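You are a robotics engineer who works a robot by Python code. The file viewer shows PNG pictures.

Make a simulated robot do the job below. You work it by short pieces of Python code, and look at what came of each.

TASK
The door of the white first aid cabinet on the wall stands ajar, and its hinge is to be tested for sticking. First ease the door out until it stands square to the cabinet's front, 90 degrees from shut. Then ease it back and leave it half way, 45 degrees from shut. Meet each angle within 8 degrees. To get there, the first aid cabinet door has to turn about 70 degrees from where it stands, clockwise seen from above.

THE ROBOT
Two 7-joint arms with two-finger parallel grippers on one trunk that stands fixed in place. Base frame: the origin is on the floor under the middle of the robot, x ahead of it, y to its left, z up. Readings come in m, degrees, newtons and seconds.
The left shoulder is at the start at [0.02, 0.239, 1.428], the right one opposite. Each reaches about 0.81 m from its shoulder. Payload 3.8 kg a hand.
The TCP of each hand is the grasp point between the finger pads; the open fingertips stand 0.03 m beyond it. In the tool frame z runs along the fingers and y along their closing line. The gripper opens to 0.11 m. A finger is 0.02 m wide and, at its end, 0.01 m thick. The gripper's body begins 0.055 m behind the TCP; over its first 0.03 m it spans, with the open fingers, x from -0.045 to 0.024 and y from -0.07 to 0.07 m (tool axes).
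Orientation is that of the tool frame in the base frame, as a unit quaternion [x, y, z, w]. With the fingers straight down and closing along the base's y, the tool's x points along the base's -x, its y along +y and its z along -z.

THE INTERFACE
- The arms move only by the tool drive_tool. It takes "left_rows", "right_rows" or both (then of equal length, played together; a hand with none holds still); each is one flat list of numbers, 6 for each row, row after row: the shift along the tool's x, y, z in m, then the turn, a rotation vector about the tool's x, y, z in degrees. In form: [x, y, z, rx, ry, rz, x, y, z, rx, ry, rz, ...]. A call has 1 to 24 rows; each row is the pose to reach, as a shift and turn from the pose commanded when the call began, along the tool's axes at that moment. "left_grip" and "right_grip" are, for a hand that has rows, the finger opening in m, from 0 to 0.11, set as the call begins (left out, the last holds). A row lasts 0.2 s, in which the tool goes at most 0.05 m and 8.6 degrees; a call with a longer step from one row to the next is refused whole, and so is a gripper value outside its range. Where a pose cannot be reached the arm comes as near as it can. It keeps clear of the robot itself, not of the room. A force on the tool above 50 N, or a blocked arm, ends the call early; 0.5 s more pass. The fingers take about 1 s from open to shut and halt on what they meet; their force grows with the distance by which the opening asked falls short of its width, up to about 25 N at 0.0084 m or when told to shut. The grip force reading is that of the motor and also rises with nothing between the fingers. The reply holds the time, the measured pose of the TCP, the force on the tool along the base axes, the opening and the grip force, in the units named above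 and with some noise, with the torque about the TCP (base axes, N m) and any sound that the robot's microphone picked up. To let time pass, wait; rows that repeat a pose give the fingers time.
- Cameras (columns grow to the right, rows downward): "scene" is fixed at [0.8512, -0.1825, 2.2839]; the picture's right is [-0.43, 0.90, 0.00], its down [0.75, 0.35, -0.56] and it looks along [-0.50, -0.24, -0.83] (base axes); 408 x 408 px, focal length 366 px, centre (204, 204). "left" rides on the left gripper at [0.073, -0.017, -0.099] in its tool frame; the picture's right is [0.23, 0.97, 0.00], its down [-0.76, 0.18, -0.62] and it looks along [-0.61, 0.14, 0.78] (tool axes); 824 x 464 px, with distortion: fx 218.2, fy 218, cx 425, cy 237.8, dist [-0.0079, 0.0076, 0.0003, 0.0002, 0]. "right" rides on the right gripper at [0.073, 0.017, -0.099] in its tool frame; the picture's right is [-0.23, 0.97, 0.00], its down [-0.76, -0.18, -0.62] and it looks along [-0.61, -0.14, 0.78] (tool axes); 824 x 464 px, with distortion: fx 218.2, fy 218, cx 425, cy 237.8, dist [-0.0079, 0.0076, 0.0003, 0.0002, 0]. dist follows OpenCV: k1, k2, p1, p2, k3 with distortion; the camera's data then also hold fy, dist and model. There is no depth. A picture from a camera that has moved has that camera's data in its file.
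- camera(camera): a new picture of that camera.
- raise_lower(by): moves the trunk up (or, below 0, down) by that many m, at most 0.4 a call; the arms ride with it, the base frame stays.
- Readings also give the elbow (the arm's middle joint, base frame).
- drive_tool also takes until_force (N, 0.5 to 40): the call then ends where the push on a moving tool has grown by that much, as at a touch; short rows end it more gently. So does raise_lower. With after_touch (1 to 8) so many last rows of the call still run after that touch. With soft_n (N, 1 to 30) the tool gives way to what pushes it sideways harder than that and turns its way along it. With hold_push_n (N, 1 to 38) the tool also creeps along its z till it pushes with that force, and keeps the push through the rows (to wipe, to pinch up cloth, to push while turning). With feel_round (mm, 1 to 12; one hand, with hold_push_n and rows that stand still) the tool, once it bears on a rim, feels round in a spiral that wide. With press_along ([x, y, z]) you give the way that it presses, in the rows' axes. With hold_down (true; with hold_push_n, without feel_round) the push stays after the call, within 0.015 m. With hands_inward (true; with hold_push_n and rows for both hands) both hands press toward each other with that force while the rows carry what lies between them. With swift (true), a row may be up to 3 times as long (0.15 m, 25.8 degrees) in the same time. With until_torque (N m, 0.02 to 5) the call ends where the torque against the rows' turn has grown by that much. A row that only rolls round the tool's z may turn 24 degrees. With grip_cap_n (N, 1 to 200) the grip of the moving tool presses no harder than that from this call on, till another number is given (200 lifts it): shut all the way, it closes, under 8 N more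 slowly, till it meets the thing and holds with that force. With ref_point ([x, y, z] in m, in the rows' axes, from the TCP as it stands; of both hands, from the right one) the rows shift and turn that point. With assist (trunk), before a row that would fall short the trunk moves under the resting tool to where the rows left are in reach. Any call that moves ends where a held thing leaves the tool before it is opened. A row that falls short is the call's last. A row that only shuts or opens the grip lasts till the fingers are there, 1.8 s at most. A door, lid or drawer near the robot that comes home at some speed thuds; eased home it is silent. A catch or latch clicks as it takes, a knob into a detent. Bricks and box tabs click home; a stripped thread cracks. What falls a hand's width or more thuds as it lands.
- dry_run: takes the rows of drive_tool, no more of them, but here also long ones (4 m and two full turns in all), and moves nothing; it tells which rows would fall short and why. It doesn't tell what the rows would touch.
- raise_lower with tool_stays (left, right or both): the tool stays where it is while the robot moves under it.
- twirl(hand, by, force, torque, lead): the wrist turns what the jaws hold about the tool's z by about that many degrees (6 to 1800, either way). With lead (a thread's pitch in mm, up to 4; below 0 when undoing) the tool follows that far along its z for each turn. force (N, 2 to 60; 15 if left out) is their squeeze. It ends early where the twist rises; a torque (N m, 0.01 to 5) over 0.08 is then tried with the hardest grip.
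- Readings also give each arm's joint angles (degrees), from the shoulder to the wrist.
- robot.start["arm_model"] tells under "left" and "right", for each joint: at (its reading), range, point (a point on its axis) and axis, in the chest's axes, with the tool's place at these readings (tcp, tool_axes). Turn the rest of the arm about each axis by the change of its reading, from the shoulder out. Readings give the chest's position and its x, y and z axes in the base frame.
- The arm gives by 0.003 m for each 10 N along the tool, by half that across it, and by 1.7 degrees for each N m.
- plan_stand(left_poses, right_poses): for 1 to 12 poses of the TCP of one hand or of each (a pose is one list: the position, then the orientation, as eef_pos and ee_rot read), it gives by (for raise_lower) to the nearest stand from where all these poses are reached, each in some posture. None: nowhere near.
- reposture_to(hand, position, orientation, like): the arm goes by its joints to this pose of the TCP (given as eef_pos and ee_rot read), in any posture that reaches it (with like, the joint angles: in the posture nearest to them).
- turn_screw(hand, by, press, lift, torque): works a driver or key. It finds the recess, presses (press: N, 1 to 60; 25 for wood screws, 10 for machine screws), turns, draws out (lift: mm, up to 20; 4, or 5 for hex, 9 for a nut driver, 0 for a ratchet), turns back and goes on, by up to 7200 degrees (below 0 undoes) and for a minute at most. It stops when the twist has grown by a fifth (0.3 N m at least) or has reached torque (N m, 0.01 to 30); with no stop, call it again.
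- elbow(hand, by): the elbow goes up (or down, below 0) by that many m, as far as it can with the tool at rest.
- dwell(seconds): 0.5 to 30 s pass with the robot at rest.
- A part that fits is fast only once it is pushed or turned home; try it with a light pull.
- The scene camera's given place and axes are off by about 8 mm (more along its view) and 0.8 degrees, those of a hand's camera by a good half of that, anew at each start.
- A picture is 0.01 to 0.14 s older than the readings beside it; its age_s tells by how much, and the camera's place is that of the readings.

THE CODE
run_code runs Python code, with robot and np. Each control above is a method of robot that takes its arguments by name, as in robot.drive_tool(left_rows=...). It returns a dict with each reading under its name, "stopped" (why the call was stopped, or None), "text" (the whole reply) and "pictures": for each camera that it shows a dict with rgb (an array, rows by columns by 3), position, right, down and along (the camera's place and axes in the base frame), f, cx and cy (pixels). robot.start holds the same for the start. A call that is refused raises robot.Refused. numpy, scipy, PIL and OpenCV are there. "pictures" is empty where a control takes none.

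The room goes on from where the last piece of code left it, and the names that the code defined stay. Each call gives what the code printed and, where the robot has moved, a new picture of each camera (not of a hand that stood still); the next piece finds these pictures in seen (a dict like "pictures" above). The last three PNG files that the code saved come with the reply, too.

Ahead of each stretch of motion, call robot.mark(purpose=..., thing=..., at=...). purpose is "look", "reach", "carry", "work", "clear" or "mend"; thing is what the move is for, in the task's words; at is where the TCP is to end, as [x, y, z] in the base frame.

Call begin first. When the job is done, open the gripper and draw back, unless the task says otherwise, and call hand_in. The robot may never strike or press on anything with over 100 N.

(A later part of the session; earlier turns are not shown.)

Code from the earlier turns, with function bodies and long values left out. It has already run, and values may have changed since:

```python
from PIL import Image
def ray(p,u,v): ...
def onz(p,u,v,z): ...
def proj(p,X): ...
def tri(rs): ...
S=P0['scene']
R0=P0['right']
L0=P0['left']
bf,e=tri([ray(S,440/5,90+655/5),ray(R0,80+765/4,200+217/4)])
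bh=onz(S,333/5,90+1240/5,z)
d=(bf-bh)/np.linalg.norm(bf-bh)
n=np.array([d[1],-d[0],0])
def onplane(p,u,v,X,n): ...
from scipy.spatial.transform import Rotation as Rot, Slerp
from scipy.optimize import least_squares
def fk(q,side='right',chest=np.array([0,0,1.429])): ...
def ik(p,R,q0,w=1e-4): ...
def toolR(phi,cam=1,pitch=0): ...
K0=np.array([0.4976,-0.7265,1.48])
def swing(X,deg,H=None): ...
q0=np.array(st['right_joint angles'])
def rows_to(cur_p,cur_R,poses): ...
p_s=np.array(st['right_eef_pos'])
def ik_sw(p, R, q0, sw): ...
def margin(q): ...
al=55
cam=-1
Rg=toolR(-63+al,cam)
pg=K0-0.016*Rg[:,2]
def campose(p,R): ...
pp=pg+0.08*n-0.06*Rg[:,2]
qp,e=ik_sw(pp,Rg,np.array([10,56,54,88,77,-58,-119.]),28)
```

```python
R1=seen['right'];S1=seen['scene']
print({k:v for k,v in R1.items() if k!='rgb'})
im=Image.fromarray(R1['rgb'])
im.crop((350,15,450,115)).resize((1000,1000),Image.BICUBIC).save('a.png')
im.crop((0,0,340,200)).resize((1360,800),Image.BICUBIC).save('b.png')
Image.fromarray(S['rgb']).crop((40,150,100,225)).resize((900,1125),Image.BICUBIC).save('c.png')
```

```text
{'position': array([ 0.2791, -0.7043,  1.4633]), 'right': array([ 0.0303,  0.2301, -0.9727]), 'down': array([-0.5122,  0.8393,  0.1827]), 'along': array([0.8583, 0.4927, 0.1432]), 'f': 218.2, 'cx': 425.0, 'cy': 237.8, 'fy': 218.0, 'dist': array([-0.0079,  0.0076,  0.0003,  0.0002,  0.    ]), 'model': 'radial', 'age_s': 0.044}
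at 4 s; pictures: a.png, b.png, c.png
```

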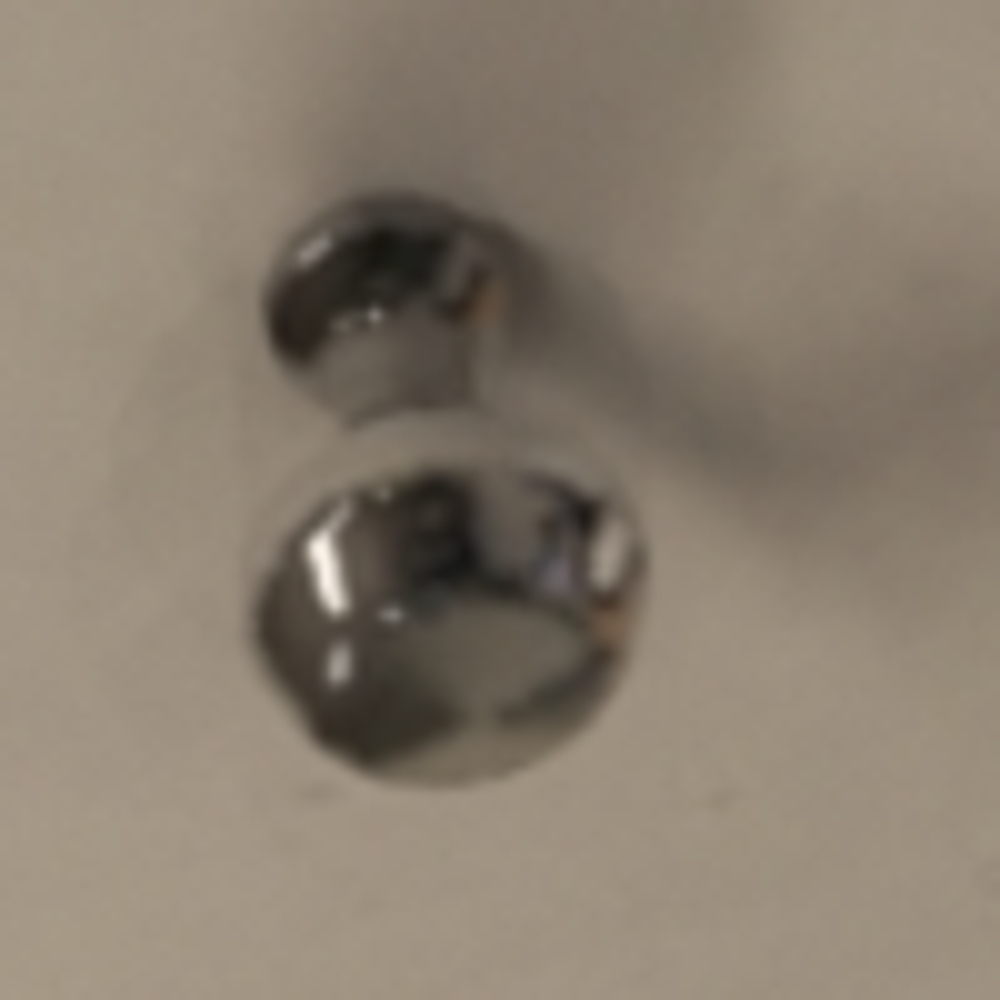

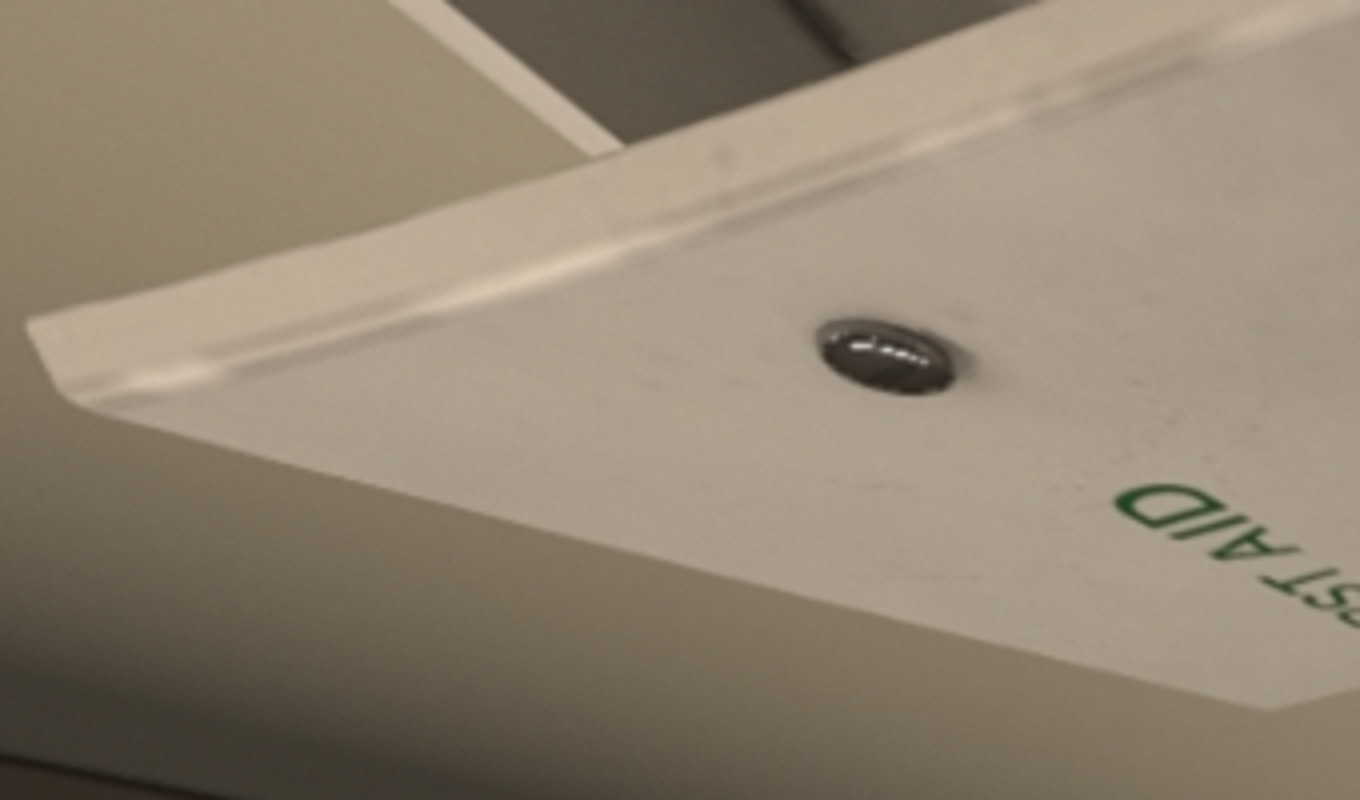

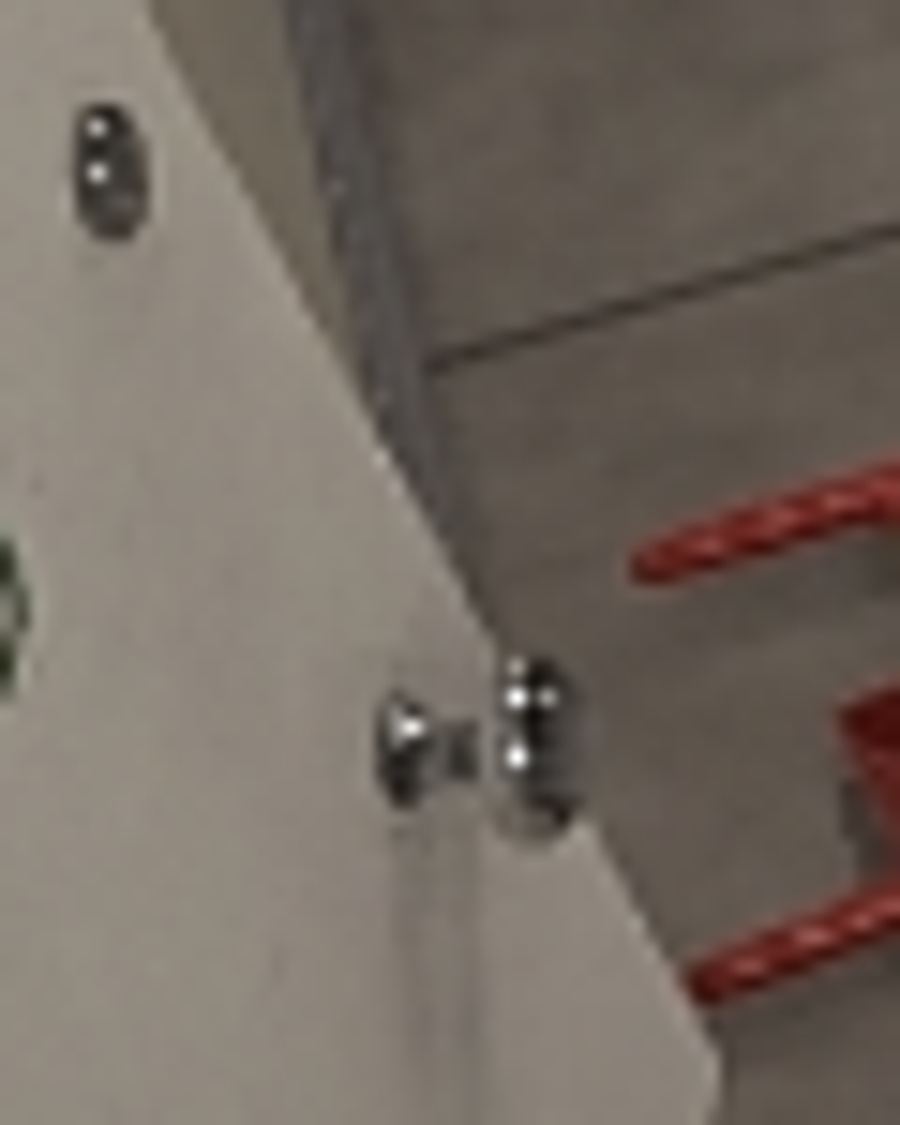

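```python
def adj(p,e):
    B=np.c_[p['right'],p['down'],p['along']];B2=B@Rot.from_rotvec(np.radians(e[3:])).as_matrix()
    q=dict(p);q['position']=np.array(p['position'])+B@e[:3];q['right'],q['down'],q['along']=B2.T;return q
def model(x):
    hx,hy,th,W,z0,z1,sk,zk,so,sl,zl=x[:11]
    d=np.array([np.cos(np.radians(th)),np.sin(np.radians(th)),0]);n=np.array([d[1],-d[0],0]);h=np.array([hx,hy,0]);Z=np.array([0,0,1.])
    return dict(bh=h+z0*Z,th=h+z1*Z,bf=h+W*d+z0*Z,tf=h+W*d+z1*Z,kb=h+sk*d+zk*Z+0.002*n,kh=h+sk*d+zk*Z+so*n,lock=h+sl*d+zl*Z+0.002*n,d=d,n=n)
obs=[(S,0,'tf',(133/5,90+101/5),1),(S,0,'bf',(40+722/15,150+1065/15),1),(S,0,'bh',(333/5,90+1240/5),1),(S,0,'kb',(40+403/15,150+750/15),.7),(S,0,'kh',(40+537/15,150+748/15),.6),(S,0,'lock',(40+111/15,150+172/15),.6),
 (R0,1,'bf',(80+765/4,200+217/4),1),
 (R1,1,'tf',(70/4,404/4),2.5),(R1,1,'th',(1268/4,710/4),1),(R1,1,'bh',(511.5,129.5),1.2),(R1,1,'kb',(388.7,45),1),(R1,1,'kh',(395,74.7),.8),(R1,1,'lock',(886/4,356/4),1)]
lines=[(S,0,'bh','th',(0,90+995/5)),(L0,2,'bh','bf',(0,100+122/3)),(L0,2,'bh','bf',(531/3,100+490/3)),(L0,2,'bh','th',(0,100+905/3)),(R0,1,'bh','bf',(80+1040/4,200+378/4)),(R1,1,'bh','bf',(607,0))]
def res(x):
    m=model(x);E=x[11:].reshape(3,6);r=[]
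    for p,c,k,uv,s in obs: r+=list((proj(adj(p,E[c]),m[k])-(np.array(uv)-0.5))/s)
    for p,c,a,b,uv in lines:
        pa=adj(p,E[c]);o,dd=ray(pa,uv[0]-.5,uv[1]-.5);N=np.cross(m[a]-o,m[b]-o);N/=np.linalg.norm(N);r.append(dd@N*p['f']/1.5)
    r+=list(E[0]/[.006,.006,.01,.5,.5,.5])+list(E[1]/[.003,.003,.004,.3,.3,.3])+list(E[2]/[.003,.003,.004,.3,.3,.3])
    return np.array(r)
x0=np.r_[0.787,-0.606,-153,0.36,1.30,1.765,0.31,1.48,0.024,0.315,1.63,np.zeros(18)]
sol=least_squares(res,x0,x_scale='jac');X=sol.x;print(X[:11]);print(X[11:].reshape(3,6));print(np.round(sol.fun,1))
print('sd',np.sqrt(np.diag(np.linalg.inv(sol.jac.T@sol.jac)))[:11])
M=model(X);print(M)
Ra=adj(R1,X[17:23]);o,d1=ray(Ra,375.3,77);o,d2=ray(Ra,415,72.5);print('knob dia',np.linalg.norm(d1-d2)*np.linalg.norm(M['kh']-o))
Sa=adj(S,X[11:17])
a=onz(Sa,90/3,0,0);b=onz(Sa,210/3,520/3,0);print('wall',np.degrees(np.arctan2(*(b-a)[[1,0]])))
a=onz(Sa,447/3,637/3,.8);b=onz(Sa,617/3,1117/3,.8);print('chest',np.degrees(np.arctan2(*(b-a)[[1,0]])))
a=onz(Sa,295/5,90+1255/5,X[4]);b=onz(Sa,38/5,90+1355/5,X[4]);print('cab side',a,b,np.degrees(np.arctan2(*(b-a)[[1,0]])))
a=onz(Ra,390/4,0,X[5]);b=onz(Ra,592/4,155/4,X[5]);print('cab top front',a,b,np.degrees(np.arctan2(*(b-a)[[1,0]])))
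print('door back free corner',onz(Ra,26/4,322/4,X[5]),(onz(Ra,26/4,322/4,X[5])-M['tf'])@M['n'])
```

```text
[   0.7906   -0.6232 -155.0025    0.3535    1.3069    1.7615    0.3108
    1.4866    0.0251    0.3202    1.6344]
[[ 0.0001 -0.0027 -0.001  -0.3064 -0.2565  1.1131]
 [ 0.0019  0.0016 -0.0007 -0.3608  0.2101  0.1041]
 [-0.0003  0.0006 -0.0008 -0.0455 -0.0876 -0.0798]]
[ 0.8 -0.4 -0.1  0.1 -1.2 -0.2  0.4  0.3  0.   0.3 -0.2 -0.2 -0.   0.2
  0.2 -0.3 -0.2  0.7  0.8  0.4  0.1 -0.2 -0.3  0.   0.1 -0.1 -0.   0.2
  0.3  0.1  0.3 -0.1  0.  -0.4 -0.1 -0.6 -0.5  2.2  0.6  0.5 -0.2 -1.2
  0.7  0.3 -0.1  0.2 -0.2 -0.2 -0.3 -0.3]
sd [0.0047 0.0032 0.3647 0.0036 0.0042 0.0037 0.0033 0.0027 0.0008 0.0034
 0.0033]
{'bh': array([ 0.7906, -0.6232,  1.3069]), 'th': array([ 0.7906, -0.6232,  1.7615]), 'bf': array([ 0.4702, -0.7726,  1.3069]), 'tf': array([ 0.4702, -0.7726,  1.7615]), 'kb': array([ 0.5081, -0.7527,  1.4866]), 'kh': array([ 0.4984, -0.7318,  1.4866]), 'lock': array([ 0.4996, -0.7567,  1.6344]), 'd': array([-0.9063, -0.4226,  0.    ]), 'n': array([-0.4226,  0.9063,  0.    ])}
knob dia 0.03257942095721105
wall 45.5206319408808
chest 45.396519331889905
cab side [ 0.8045 -0.6316  1.3069] [ 0.8977 -0.7206  1.3069] -43.657537078279844
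cab top front [ 0.5806 -0.8593  1.7615] [ 0.6028 -0.8379  1.7615] 43.91478325366455
door back free corner [ 0.475  -0.784   1.7615] -0.012430841691965117
at 4 s; pictures: none, as the robot has not moved
```

```python
n=M['n'];d=M['d'];K=M['kh'].copy()
H=np.array([X[0],X[1],0])-0.009*n
print(H)
face=X[2]+90   # heading straight into the door
cur_p=pp.copy();cur_R=Rg.copy()
for al in (45,50,55,60):
    phi=face+al;R=toolR(phi,-1);g=K-0.016*R[:,2]
    poses=[(g+0.025*n-0.02*R[:,2],R),(g,R)]+[(swing(g,a),toolR(phi-a,-1)) for a in list(range(7,71,7))+[60,50,40,32,25]]
    r=robot.dry_run(right_rows=rows_to(cur_p,cur_R,poses));print(al,r['text'])
```

```text
[ 0.7944 -0.6313  0.    ]
45 every row is in reach
50 every row is in reach
55 every row is in reach
60 every row is in reach
at 4 s; pictures: scene
```

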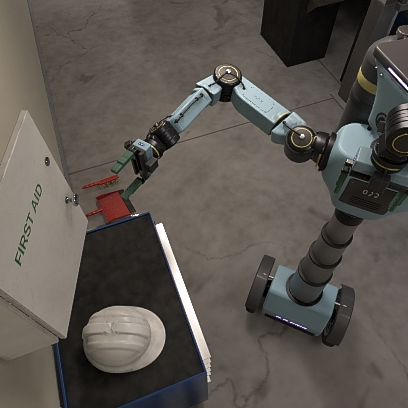

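```python
al=55;phi=face+al;Rk=toolR(phi,-1);g=K-0.016*Rk[:,2]
c1=g+0.035*n-0.03*Rk[:,2]
sl=Slerp([0,1],Rot.from_matrix([cur_R,Rk]))
poses=[]
N=8
for i in range(1,N+1):
    s=i/N;s=s*s*(3-2*s)*0.6+0.4*(1-(1-s)**2)
    poses.append(((1-s)**2*cur_p+2*s*(1-s)*c1+s*s*g,sl(s).as_matrix()))
robot.mark(purpose="reach",thing="knob of the first aid cabinet door",at=g.tolist())
r=robot.drive_tool(right_rows=rows_to(cur_p,cur_R,poses),right_grip=0.055)
cur_p,cur_R=g.copy(),Rk.copy()
print(g);print(r['text'])
```

```text
[ 0.4826 -0.729   1.4866]
t: 5.7
left_eef_pos: [0.2876, -0.0499, 1.6247]
left_ee_rot: [0.0, 1.0, -0.001, 0.0]
left_wrist_force: [-0.1, 0.3, -0.1]
left_torque: [-0.05, 0.01, 0.0]
left_gripper_width: 0.1101
left_grip_force: 0.1
left_joint angles: [138.2, -0.6, -78.6, 66.4, -46.0, 114.3, -97.9]
left_elbow: [0.2306, 0.2064, 1.6761]
right_eef_pos: [0.4829, -0.7303, 1.4871]
right_ee_rot: [-0.456, 0.542, -0.54, 0.454]
right_wrist_force: [0.4, -0.3, 0.8]
right_torque: [0.0, 0.02, 0.0]
right_gripper_width: 0.055
right_grip_force: 0.0
right_joint angles: [8.7, 105.9, -21.2, 71.5, 41.7, 15.0, -23.6]
right_elbow: [0.0335, -0.5533, 1.5096]
right joints allow a turn about the tool's z of: [210.0, -210.0]
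trunk travel left (down, up): [-0.525, 0.045]
chest position: [0.001, -0.0005, 1.4288]
chest axes: [[1.0, 0.0, 0.0], [0.0, 1.0, 0.0], [0.0, 0.0, 1.0]]
at 6 s; pictures: scene, right
```

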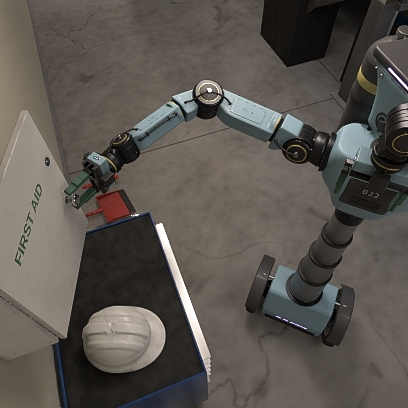

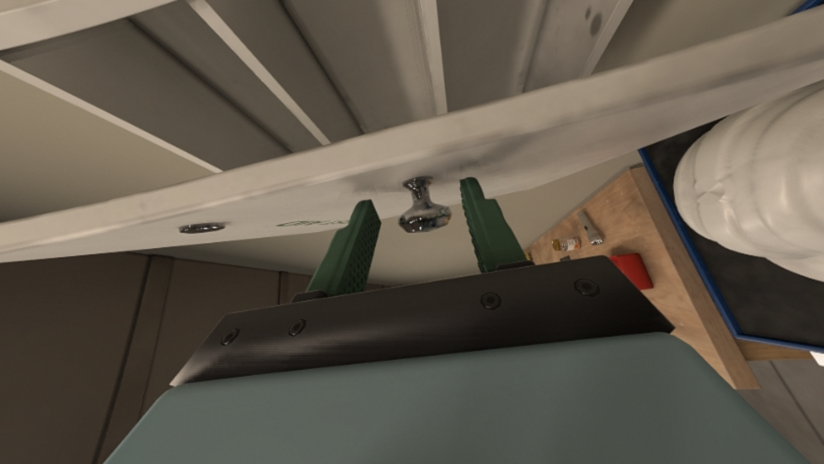

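```python
R2=seen['right'];Ra2=adj(R2,X[17:23])
p2=np.array(r['right_eef_pos']);Rm=Rot.from_quat(r['right_ee_rot']).as_matrix()
from PIL import ImageDraw
im=Image.fromarray(R2['rgb']).crop((320,150,520,300)).resize((1400,1050),Image.BICUBIC);dr=ImageDraw.Draw(im)
def dot(Xp,c,cam=Ra2):
    u,v=(proj(cam,Xp)+.5-[320,150])*7;dr.ellipse((u-4,v-4,u+4,v+4),fill=c)
dot(M['kh'],'red');dot(M['kb'],'red')
for sy in (-1,1):
    for sx in (-1,1):
        dot(p2+Rm@np.array([sx*0.01,sy*0.0275,0.03]),'yellow')
    dot(p2+Rm@np.array([0,sy*0.0275,0.016]),'cyan')
im.save('a.png')
poses=[(swing(g,a),toolR(phi-a,-1)) for a in list(np.linspace(0,74,16)[1:])+[66,58,50,42,34,25]]
print(robot.dry_run(right_rows=rows_to(cur_p,cur_R,poses))['text'])
q=np.array(r['right_joint angles'])
for a in np.arange(2,72,2):
    q,e=ik(swing(g,a),toolR(phi-a,-1),q,1e-3)
    if a%10==0 or a<10: print(a,np.round(q),round(e,4),fk(q)[2][3])
```

```text
every row is in reach
2 [ 21. 104. -28.  77.  43.   8. -28.] 0.0 [ 0.0215 -0.5549  1.4988]
4 [ 34. 102. -37.  82.  41.   1. -31.] 0.0 [ 0.0115 -0.5578  1.4835]
6 [ 49. 101. -47.  87.  34.  -6. -27.] 0.0 [ 0.0049 -0.5597  1.4692]
8 [ 57. 100. -53.  91.  26. -12. -20.] 0.0 [ 0.0006 -0.5602  1.4629]
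10 [ 61. 101. -56.  95.  21. -17. -16.] 0.0 [-0.0022 -0.5602  1.4605]
20 [ 64.  98. -57. 110.  12. -44.  -9.] 0.0 [ 0.0091 -0.5615  1.4525]
30 [ 66.  87. -54. 117.   8. -71. -11.] 0.0 [ 0.0631 -0.5597  1.4287]
40 [ 70.  71. -55. 117.   0. -94. -17.] 0.0 [ 0.1446 -0.5363  1.4012]
50 [  75.   55.  -60.  108.  -10. -109.  -20.] 0.0 [ 0.222  -0.4888  1.3901]
60 [  73.   37.  -54.   92.  -26. -115.  -28.] 0.0 [ 0.2848 -0.4141  1.3664]
70 [  77.   21.  -53.   67.  -37. -115.  -26.] 0.0 [ 0.326  -0.3312  1.378 ]
at 6 s; pictures: scene, a.png
```

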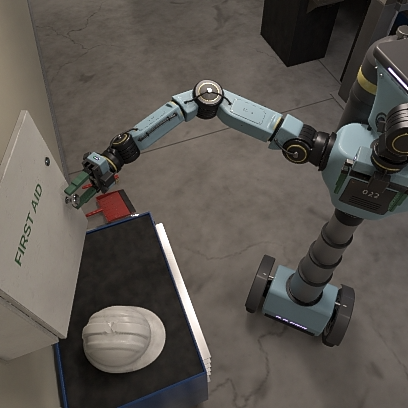

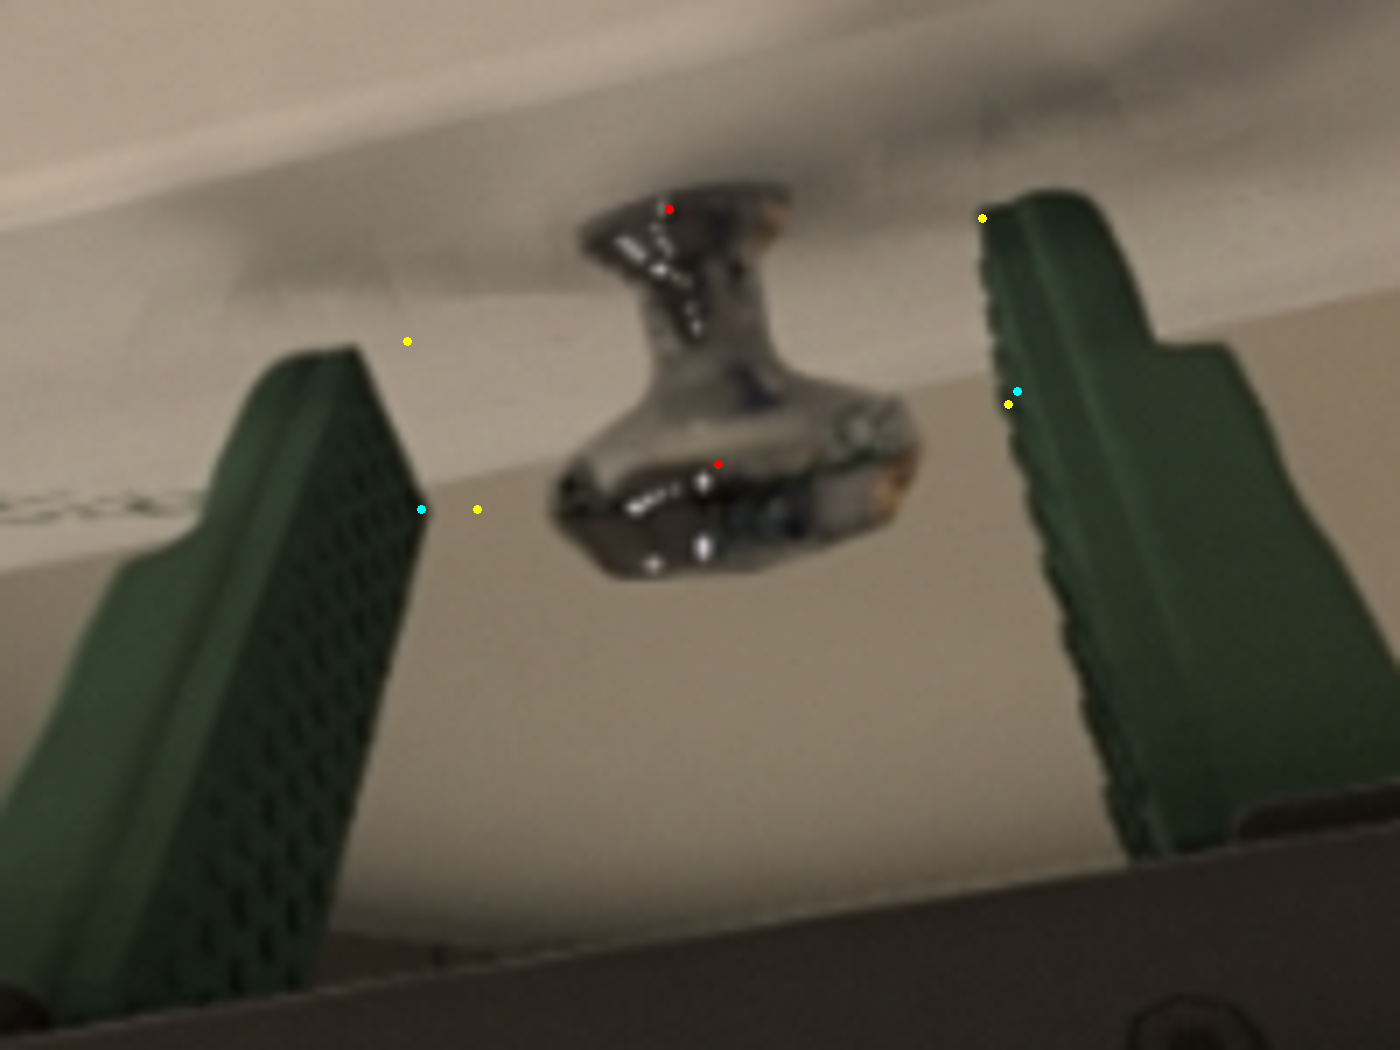

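```python
def px(u,v): return (320+u/7,150+v/7)
obs+=[(R2,1,'kh',px(736,476),.7),(R2,1,'kb',px(686,216),1),(R2,1,'lock',(202.5,228.5),1.5)]
p1=np.array([0.3857,-0.6457,1.4796]);Rm1=Rot.from_quat([-0.465,0.535,-0.532,0.465]).as_matrix()
fing=[(R2,p2,Rm,0.055,1,-1,px(355,347)),(R2,p2,Rm,0.055,-1,-1,px(432,514)),(R2,p2,Rm,0.055,1,1,px(982,208)),
      (R1,p1,Rm1,0.11,1,-1,(331,208)),(R1,p1,Rm1,0.11,-1,-1,(345,231)),(R1,p1,Rm1,0.11,1,1,(506.5,169.5)),(R1,p1,Rm1,0.11,-1,1,(506.5,197))]
def res2(x):
    r=list(res(x[:29]));gap,hw,tz,dia=x[29:33];E=x[17:23];m=model(x)
    for c,p,R,w,sx,sy,uv in fing:
        r+=list((proj(adj(c,E),p+R@np.array([sx*hw,sy*(w/2+gap),tz]))-(np.array(uv)-.5))/1.0)
    r+=[gap/0.002,(hw-0.01)/0.001,(tz-0.03)/0.001]
    for c,a,b in [(R1,(375.3,77),(415,72.5)),(R2,px(549,510),px(924,445))]:
        ca=adj(c,E);o,d1=ray(ca,*a);o,d2=ray(ca,*b);r.append((np.linalg.norm(d1-d2)*np.linalg.norm(m['kh']-o)-dia)/0.0005)
    return np.array(r)
sol=least_squares(res2,np.r_[X,0.001,0.01,0.03,0.033],x_scale='jac');X2=sol.x;print(X2[:11],X2[11:29].reshape(3,6),X2[29:]);print(np.round(sol.fun,1))
M2=model(X2);print(M2);print('knob in tool',Rm.T@(M2['kh']-p2))
print('tip clearance',(p2+Rm@np.array([0.01,0,0.03])-M2['bf'])@M2['n'])
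Rb=adj(R2,X2[17:23])
a=onz(Rb,0,60,X2[5]);b=onz(Rb,214,173,X2[5]);print('cab top front',a,b,np.degrees(np.arctan2(*(b-a)[[1,0]])))
```

```text
[   0.7905   -0.621  -154.9939    0.3516    1.3034    1.7554    0.3095
    1.4828    0.025     0.3189    1.6291] [[-0.0001 -0.0003  0.0058 -0.3981 -0.2293  1.072 ]
 [ 0.0045  0.0014  0.0025 -0.3907  0.3482  0.3912]
 [ 0.0001  0.0003  0.0001 -0.016   0.0092 -0.0385]] [0.0018 0.0097 0.0297 0.0329]
[ 0.8 -0.  -0.2  0.1 -1.2 -0.2  0.4  0.  -0.   0.1 -0.1 -0.  -0.5  0.4
  0.1  0.2 -0.2  1.1  0.8  0.1  0.5 -0.5  0.4 -0.1  0.3  0.1 -0.3  0.
 -0.4  0.4 -0.5 -0.8  0.1 -0.   0.1  0.2  0.4 -0.3 -0.  -0.1  0.6 -0.8
 -0.5  2.1  1.5  0.5  0.6 -1.3  1.2  1.3  0.   0.1  0.  -0.1  0.  -0.1
 -0.7 -0.1 -1.1 -0.2 -1.1  0.1  1.4  0.   0.7 -0.3  0.5 -0.4  0.6  0.6
  0.9 -0.3 -0.3 -1.3  1.3]
{'bh': array([ 0.7905, -0.621 ,  1.3034]), 'th': array([ 0.7905, -0.621 ,  1.7554]), 'bf': array([ 0.4719, -0.7696,  1.3034]), 'tf': array([ 0.4719, -0.7696,  1.7554]), 'kb': array([ 0.5092, -0.75  ,  1.4828]), 'kh': array([ 0.4994, -0.7292,  1.4828]), 'lock': array([ 0.5007, -0.754 ,  1.6291]), 'd': array([-0.9063, -0.4227,  0.    ]), 'n': array([-0.4227,  0.9063,  0.    ])}
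knob in tool [-0.004   0.0042  0.0161]
tip clearance 0.005621078326852431
cab top front [ 0.5717 -0.8785  1.7554] [ 0.6554 -0.7831  1.7554] 48.72254689533683
at 6 s; pictures: none, as the robot has not moved
```

```python
sh=np.array([-0.003,0.004,0.001]);g=cur_p+cur_R@sh
robot.mark(purpose="reach",thing="knob of the first aid cabinet door",at=g.tolist())
r=robot.drive_tool(right_rows=[*sh.tolist(),0,0,0],right_grip=0.043)
cur_p=g.copy()
r=robot.drive_tool(right_rows=[0,0,0,0,0,0],right_grip=0.0)
def show(r):
    print(r['stopped'],r['t'])
    for l in r['text'].split('\n'):
        if not l.startswith(('left','chest','trunk','t:')): print(l)
show(r);print(g)
```

```text
None 7.5
right_eef_pos: [0.4841, -0.7259, 1.4846]
right_ee_rot: [0.456, -0.541, 0.542, -0.454]
right_wrist_force: [0.8, -0.5, 1.3]
right_mean force: [0.28, -0.02, 1.15]
right_torque: [-0.2, -0.52, -0.13]
right_gripper_width: 0.0333
right_grip_force: 24.8
right_joint angles: [10.3, 105.0, -21.9, 72.4, 41.6, 14.0, -24.7]
right_elbow: [0.0333, -0.5553, 1.5051]
right joints allow a turn about the tool's z of: [210.0, -210.0]
[ 0.4841 -0.7262  1.4826]
at 7 s; pictures: scene, right
```

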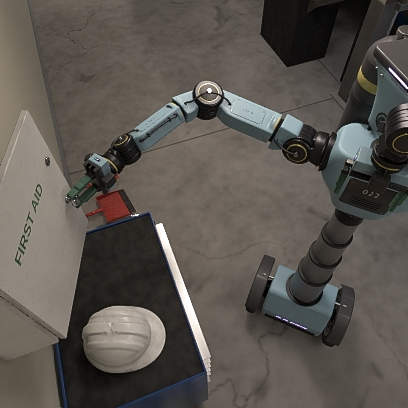

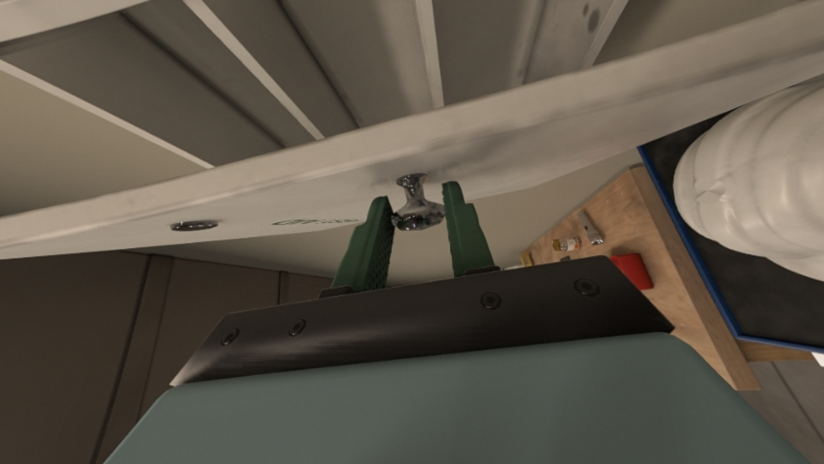

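```python
R3=seen['right']
Image.fromarray(R3['rgb']).crop((340,150,500,270)).resize((1120,840),Image.BICUBIC).save('a.png')
ims=[S['rgb'],S1['rgb'],seen['scene']['rgb']]+[robot.camera(camera='scene')['pictures']['scene']['rgb'] for _ in range(3)]
av=np.mean(ims,0).astype(np.uint8)
Image.fromarray(av).crop((0,280,80,370)).resize((1040,1170),Image.BICUBIC).save('b.png')
rr=robot.camera(camera='right');show(rr) if 't' in rr else print(rr['text'])
```

```text
taken
at 7 s; pictures: a.png, b.png
```

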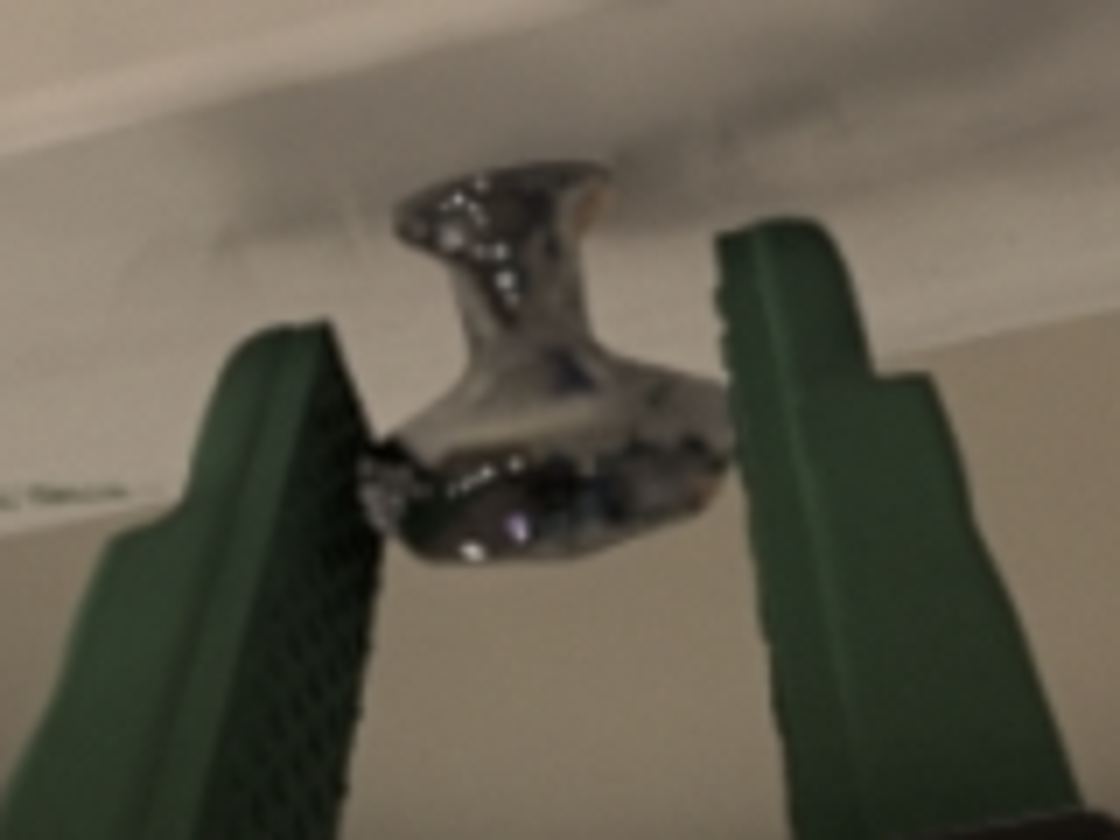

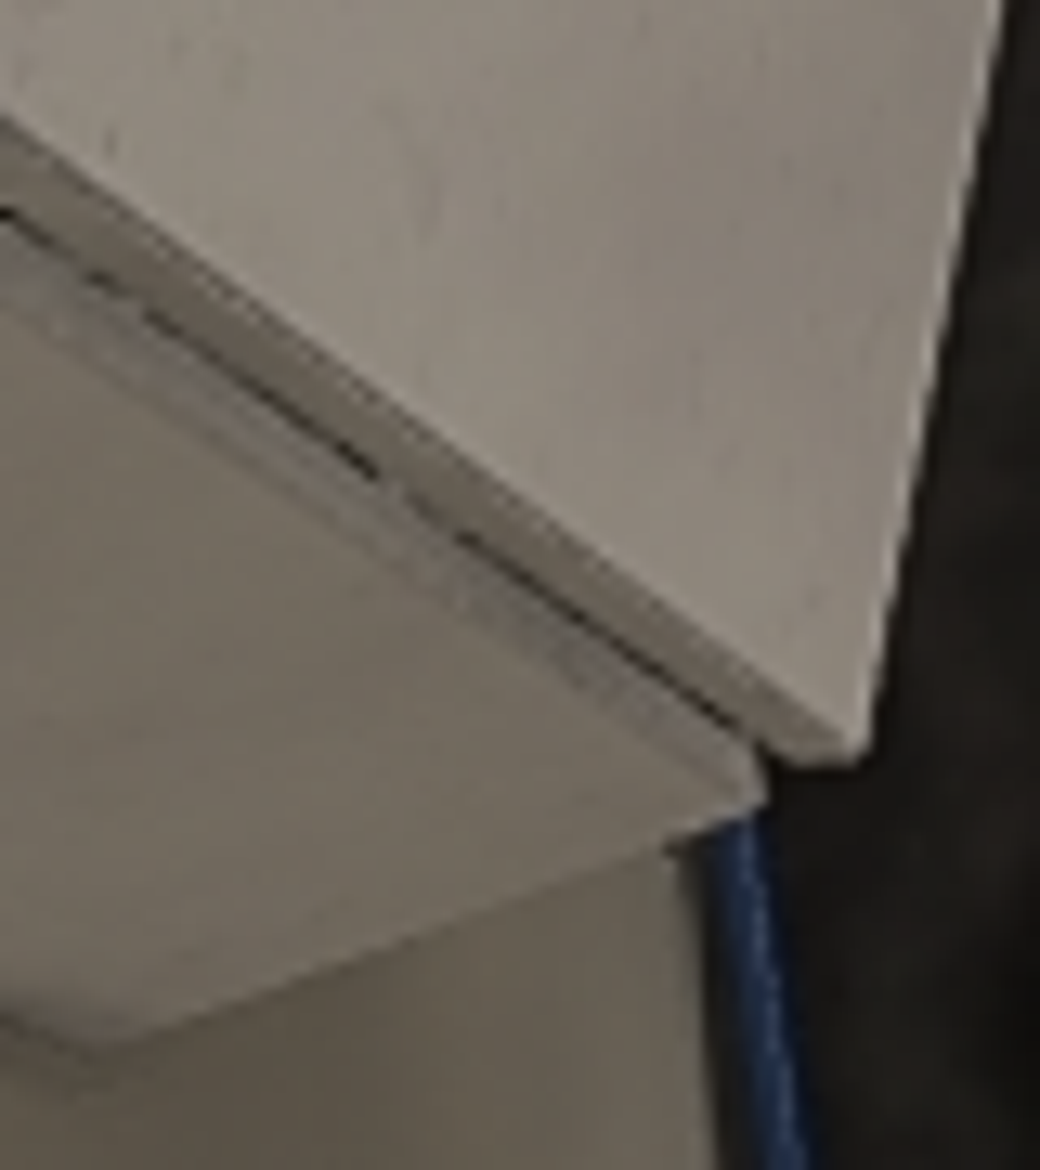

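```python
H=np.array([0.792,-0.622,0])
Sb=adj(S,X2[11:17])
def doorfit(rgb=None): pass
angs=[0.8,2.6,5.3,8.6,12,15.4,18.8,22.2,25.3,27.8,29.4,30]
poses=[(swing(g,a),toolR(phi-a,-1)) for a in angs]
robot.mark(purpose="work",thing="first aid cabinet door",at=swing(g,70).tolist())
r=robot.drive_tool(right_rows=rows_to(cur_p,cur_R,poses),soft_n=6)
show(r)
def state(r):
    p=np.array(r['right_eef_pos']);R=Rot.from_quat(r['right_ee_rot']).as_matrix()
    k=p+0.0155*R[:,2];k0=g+0.0155*Rk[:,2]
    a=np.degrees(np.arctan2(*(k0-H)[[1,0]])-np.arctan2(*(k-H)[[1,0]]))%360
    print('turned',a,'radius',np.linalg.norm((k-H)[:2]),'was',np.linalg.norm((k0-H)[:2]),'heading',np.degrees(np.arctan2(R[1,2],R[0,2])),'pitch',np.degrees(np.arcsin(R[2,2])),'k',k)
    return p,R,a
p,R,a=state(r);print(poses[-1][0],phi-30)
```

```text
None 10.3
right_eef_pos: [0.47, -0.5583, 1.4852]
right_ee_rot: [-0.299, 0.644, -0.639, 0.297]
right_wrist_force: [-5.8, 0.6, 0.6]
right_torque: [-0.11, -0.36, -0.23]
right_gripper_width: 0.0333
right_grip_force: 25.1
right_joint angles: [72.1, 87.9, -61.0, 118.6, 8.7, -71.5, -10.9]
right_elbow: [0.0597, -0.5589, 1.43]
right joints allow a turn about the tool's z of: [180.0, -160.0]
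turned 29.896218638023868 radius 0.3147705902285171 was 0.31151687100144493 heading -40.16675705644355 pitch -0.435562672466388 k [ 0.4818 -0.5683  1.4851]
[ 0.4733 -0.5583  1.4826] -40.00253895211995
at 10 s; pictures: scene, right
```

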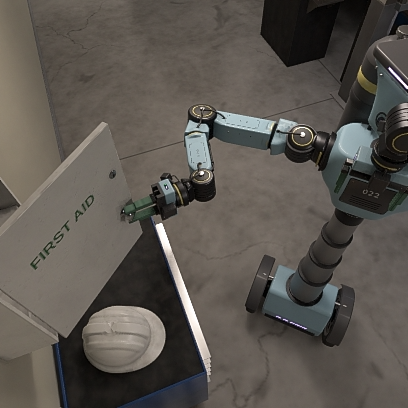

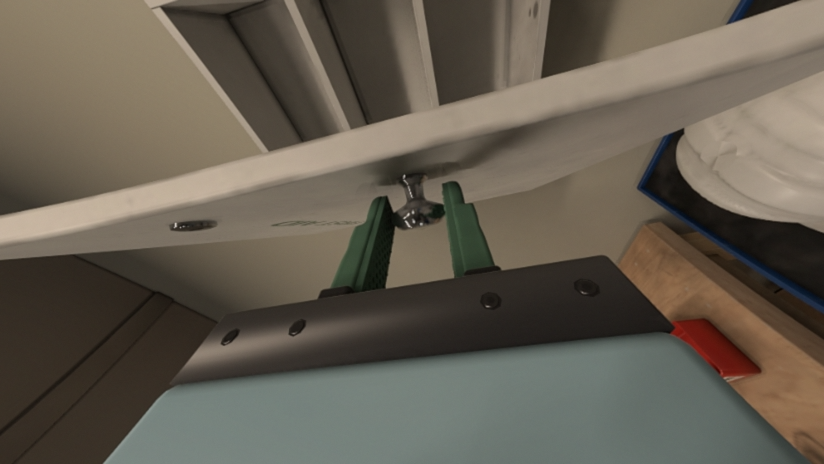

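```python
H=np.array([0.7912,-0.6155,0])
base=p.copy();base[2]=1.4846
cur_p=p+np.array([0.0012,0,-0.0006]);cur_R=toolR(phi-30,-1)
angs=[0.8,2.6,5.3,8.6,12,15.4,18.8,22.2,25.6,29,32.2,35,37.3,38.9,39.7]
poses=[(swing(base,a),toolR(phi-30-a,-1)) for a in angs]
rows=rows_to(cur_p,cur_R,poses)
dr_=robot.dry_run(right_rows=rows)['text'];print(dr_)
if 'every row' in dr_:
    robot.mark(purpose="work",thing="first aid cabinet door",at=poses[-1][0].tolist())
    r=robot.drive_tool(right_rows=rows,soft_n=6)
    show(r);p,R,a=state(r);print(poses[-1][0],phi-69.7)
```

```text
every row is in reach
None 13.8
right_eef_pos: [0.5801, -0.3641, 1.4851]
right_ee_rot: [-0.066, 0.707, -0.702, 0.06]
right_wrist_force: [-3.4, 3.9, -0.3]
right_torque: [-0.09, -0.27, -0.19]
right_gripper_width: 0.0332
right_grip_force: 24.4
right_joint angles: [73.8, 20.7, -48.9, 73.2, -41.8, -116.4, -30.8]
right_elbow: [0.3209, -0.3284, 1.3618]
right joints allow a turn about the tool's z of: [210.0, -140.0]
turned 69.81894798472422 radius 0.31492055488231474 was 0.31306139053439336 heading -79.7815673407796 pitch -0.4466968655786044 k [ 0.5828 -0.3794  1.485 ]
[ 0.5806 -0.3663  1.4846] -79.70253895211995
at 14 s; pictures: scene, right
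```

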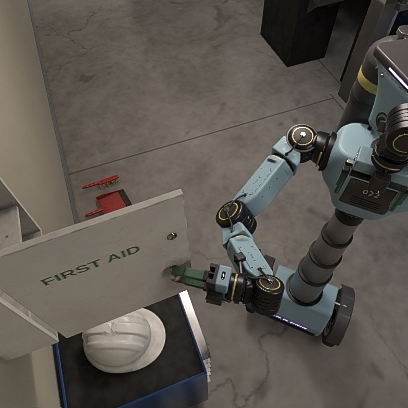

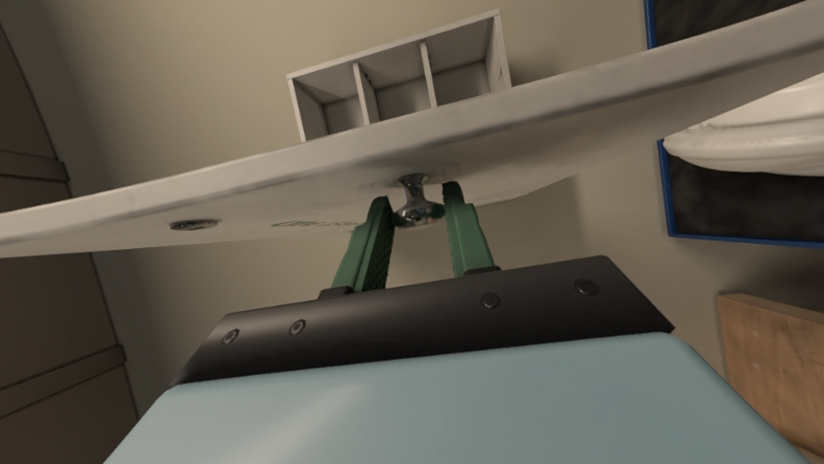

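```python
S4=seen['scene'];R4=seen['right']
Image.fromarray(S4['rgb']).crop((0,170,220,370)).resize((1320,1200),Image.BICUBIC).save('a.png')
Image.fromarray(R4['rgb']).crop((270,0,530,160)).resize((1300,800),Image.BICUBIC).save('b.png')
```

```text
at 14 s; pictures: a.png, b.png
```

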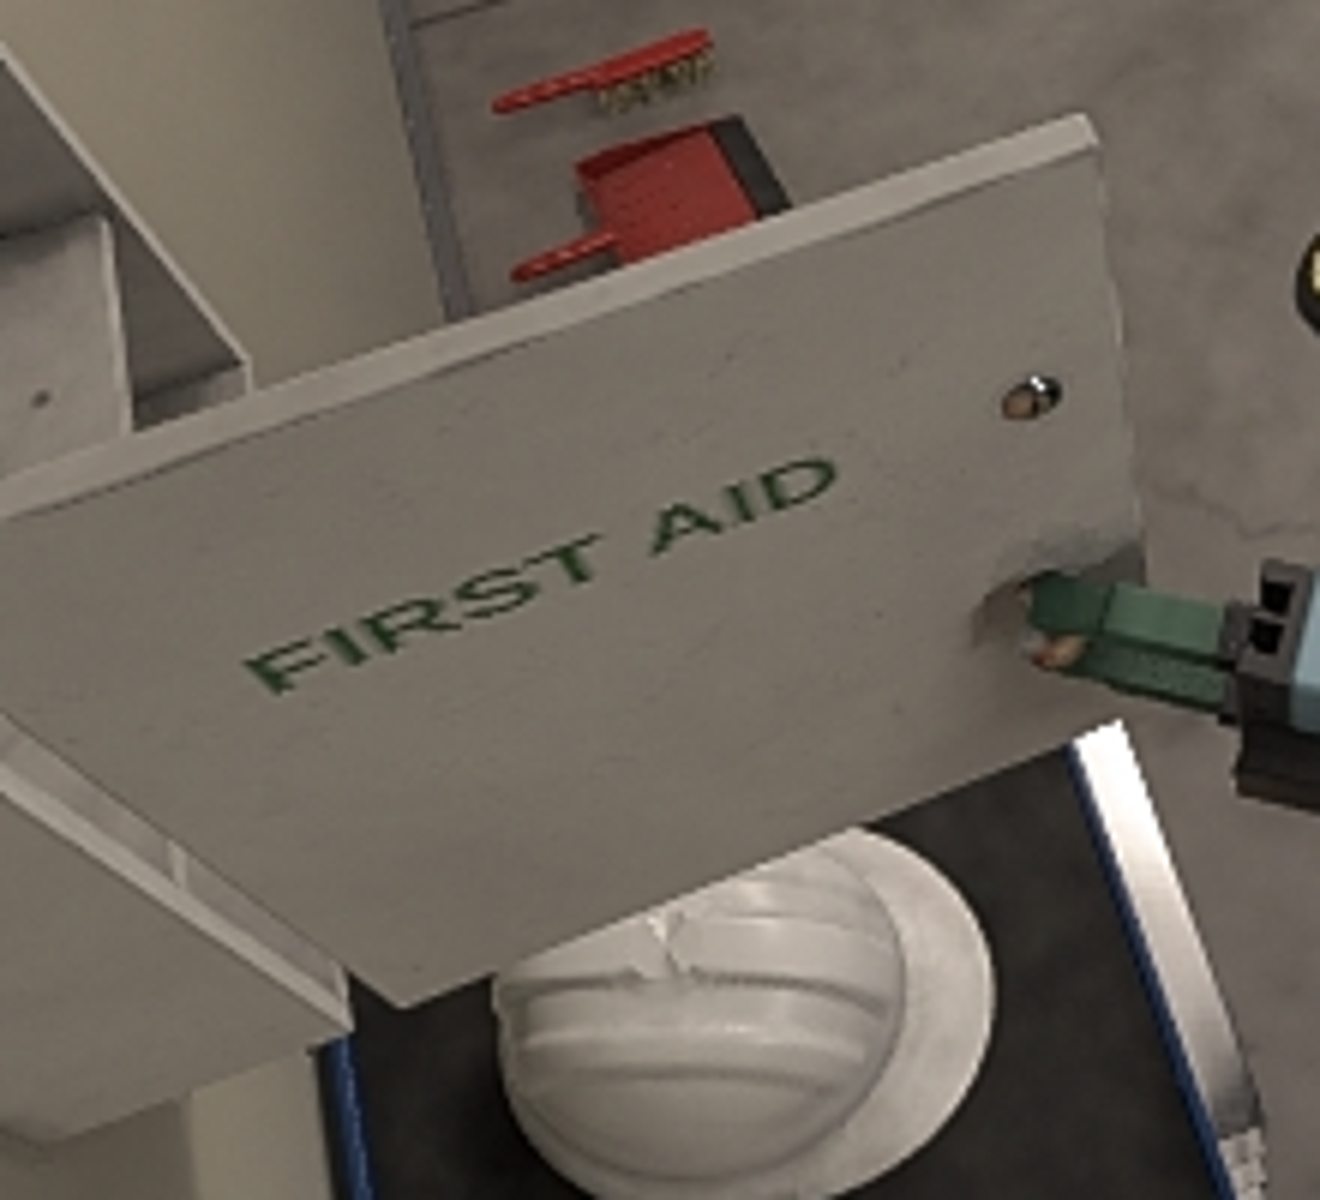

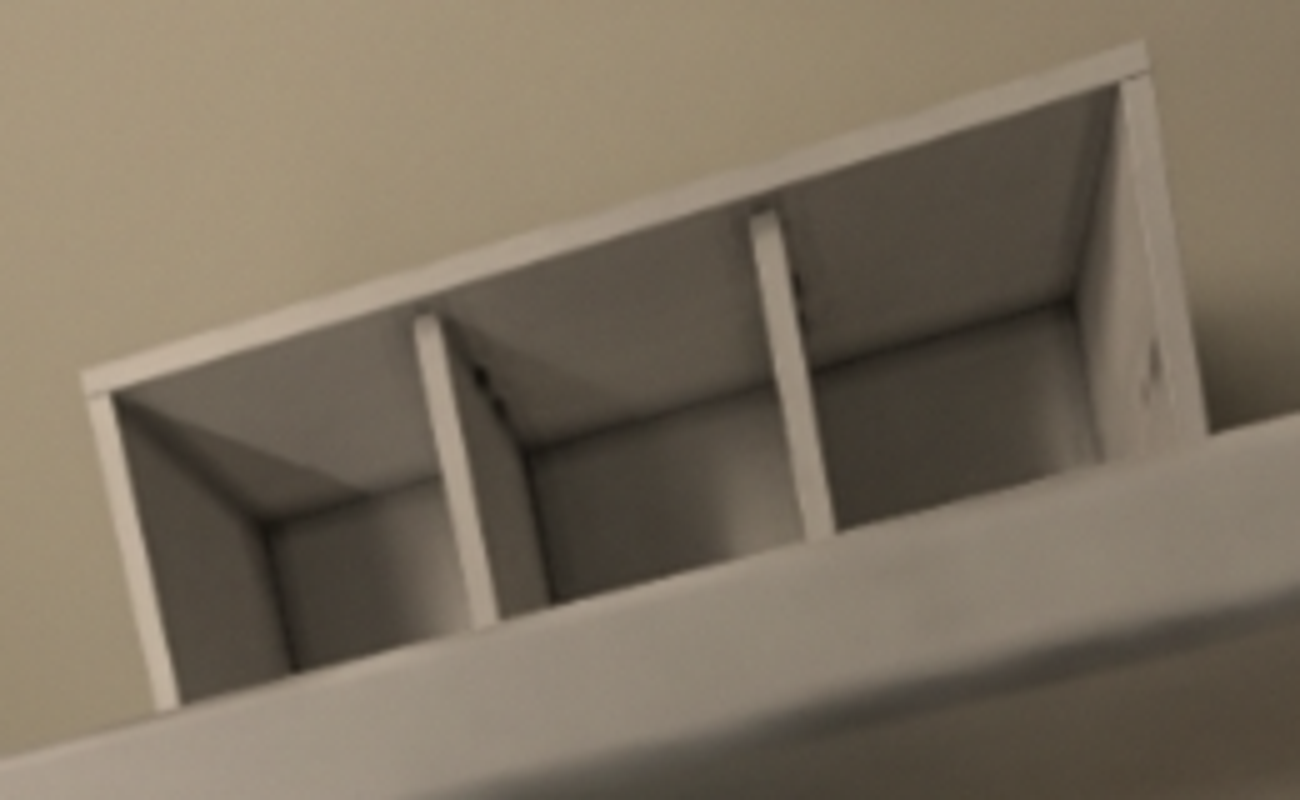

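```python
def hd(a,b): return np.degrees(np.arctan2(*(b-a)[[1,0]]))
z0,z1=X2[4],X2[5]
def sp(u,v,z): return onz(Sb,u/6-.5,170+v/6-.5,z)
print('door bottom',hd(sp(405,1007,z0),sp(1115,722,z0)),sp(405,1007,z0))
print('door top',hd(sp(0,472,z1),sp(1082,114,z1)))
c1_=sp(353,1030,z0);c2_=sp(249,360,z0);print('cab front',c1_,c2_,hd(c1_,c2_))
print('cab side',hd(sp(45,1145,z0),c1_))
Rc=adj(R4,X2[17:23]);cb,e=tri([ray(Sb,249/6-.5,170+360/6-.5),ray(Rc,270+1143/5-.5,40/5-.5)]);print(cb,e,hd(sp(353,1030,cb[2]),cb))
```

```text
door bottom 137.06564073459776 [ 0.7883 -0.6159  1.3034]
door top 136.45664959448436
cab front [ 0.8054 -0.6306  1.3034] [ 0.557  -0.8827  1.3034] -134.57984043398596
cab side 135.48651384961917
[ 0.5567 -0.8851  1.2994] [0.0008871252342460079, 0.0008871252342462739] -134.5266478094096
at 14 s; pictures: none, as the robot has not moved
```

```python
ks=np.array([(g+0.0155*Rk[:,2])[:2],[0.4818,-0.5683],[0.5828,-0.3794]])
Hc=np.linalg.solve(2*(ks[1:]-ks[0]),(ks[1:]**2).sum(1)-(ks[0]**2).sum());print('circle',Hc,np.linalg.norm(ks[0]-Hc))
H=np.r_[0.5*(Hc+H[:2]),0]
base=p.copy();base[2]=1.4846
cur_p=p+np.array([0.0007,-0.0009,-0.0004]);cur_R=toolR(phi-69.7,-1)
T=44.2
angs=np.array([0.8,2.6,5.3,8.6,12,15.4,18.8,22.2,25.6,29,32.4,35.6,38.6,41,42.8,43.8,44.2])
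poses=[(swing(base,-a),toolR(phi-69.7+a,-1)) for a in angs]
rows=rows_to(cur_p,cur_R,poses)
dr_=robot.dry_run(right_rows=rows)['text'];print(dr_)
if 'every row' in dr_:
    robot.mark(purpose="work",thing="first aid cabinet door",at=poses[-1][0].tolist())
    robot.dwell(seconds=0.8)
    r=robot.drive_tool(right_rows=rows,soft_n=6)
    show(r);p,R,a=state(r);print(poses[-1][0],phi-69.7+T)
```

```text
circle [ 0.7964 -0.6151] 0.31810870010980885
every row is in reach
None 18.5
right_eef_pos: [0.4663, -0.5846, 1.4842]
right_ee_rot: [-0.328, 0.629, -0.625, 0.325]
right_wrist_force: [-2.5, 0.3, 0.5]
right_torque: [-0.05, 0.06, 0.11]
right_gripper_width: 0.0333
right_grip_force: 24.8
right_joint angles: [5.4, 73.5, 18.0, 115.9, 11.5, -62.1, -32.5]
right_elbow: [0.0571, -0.5489, 1.3493]
right joints allow a turn about the tool's z of: [360.0, -150.0]
turned 25.065267164079444 radius 0.31558019403071735 was 0.31558415158057246 heading -34.98521037057694 pitch -0.3998512279148837 k [ 0.479  -0.5935  1.4841]
[ 0.4655 -0.5842  1.4846] -35.50253895211995
at 19 s; pictures: scene, right
```

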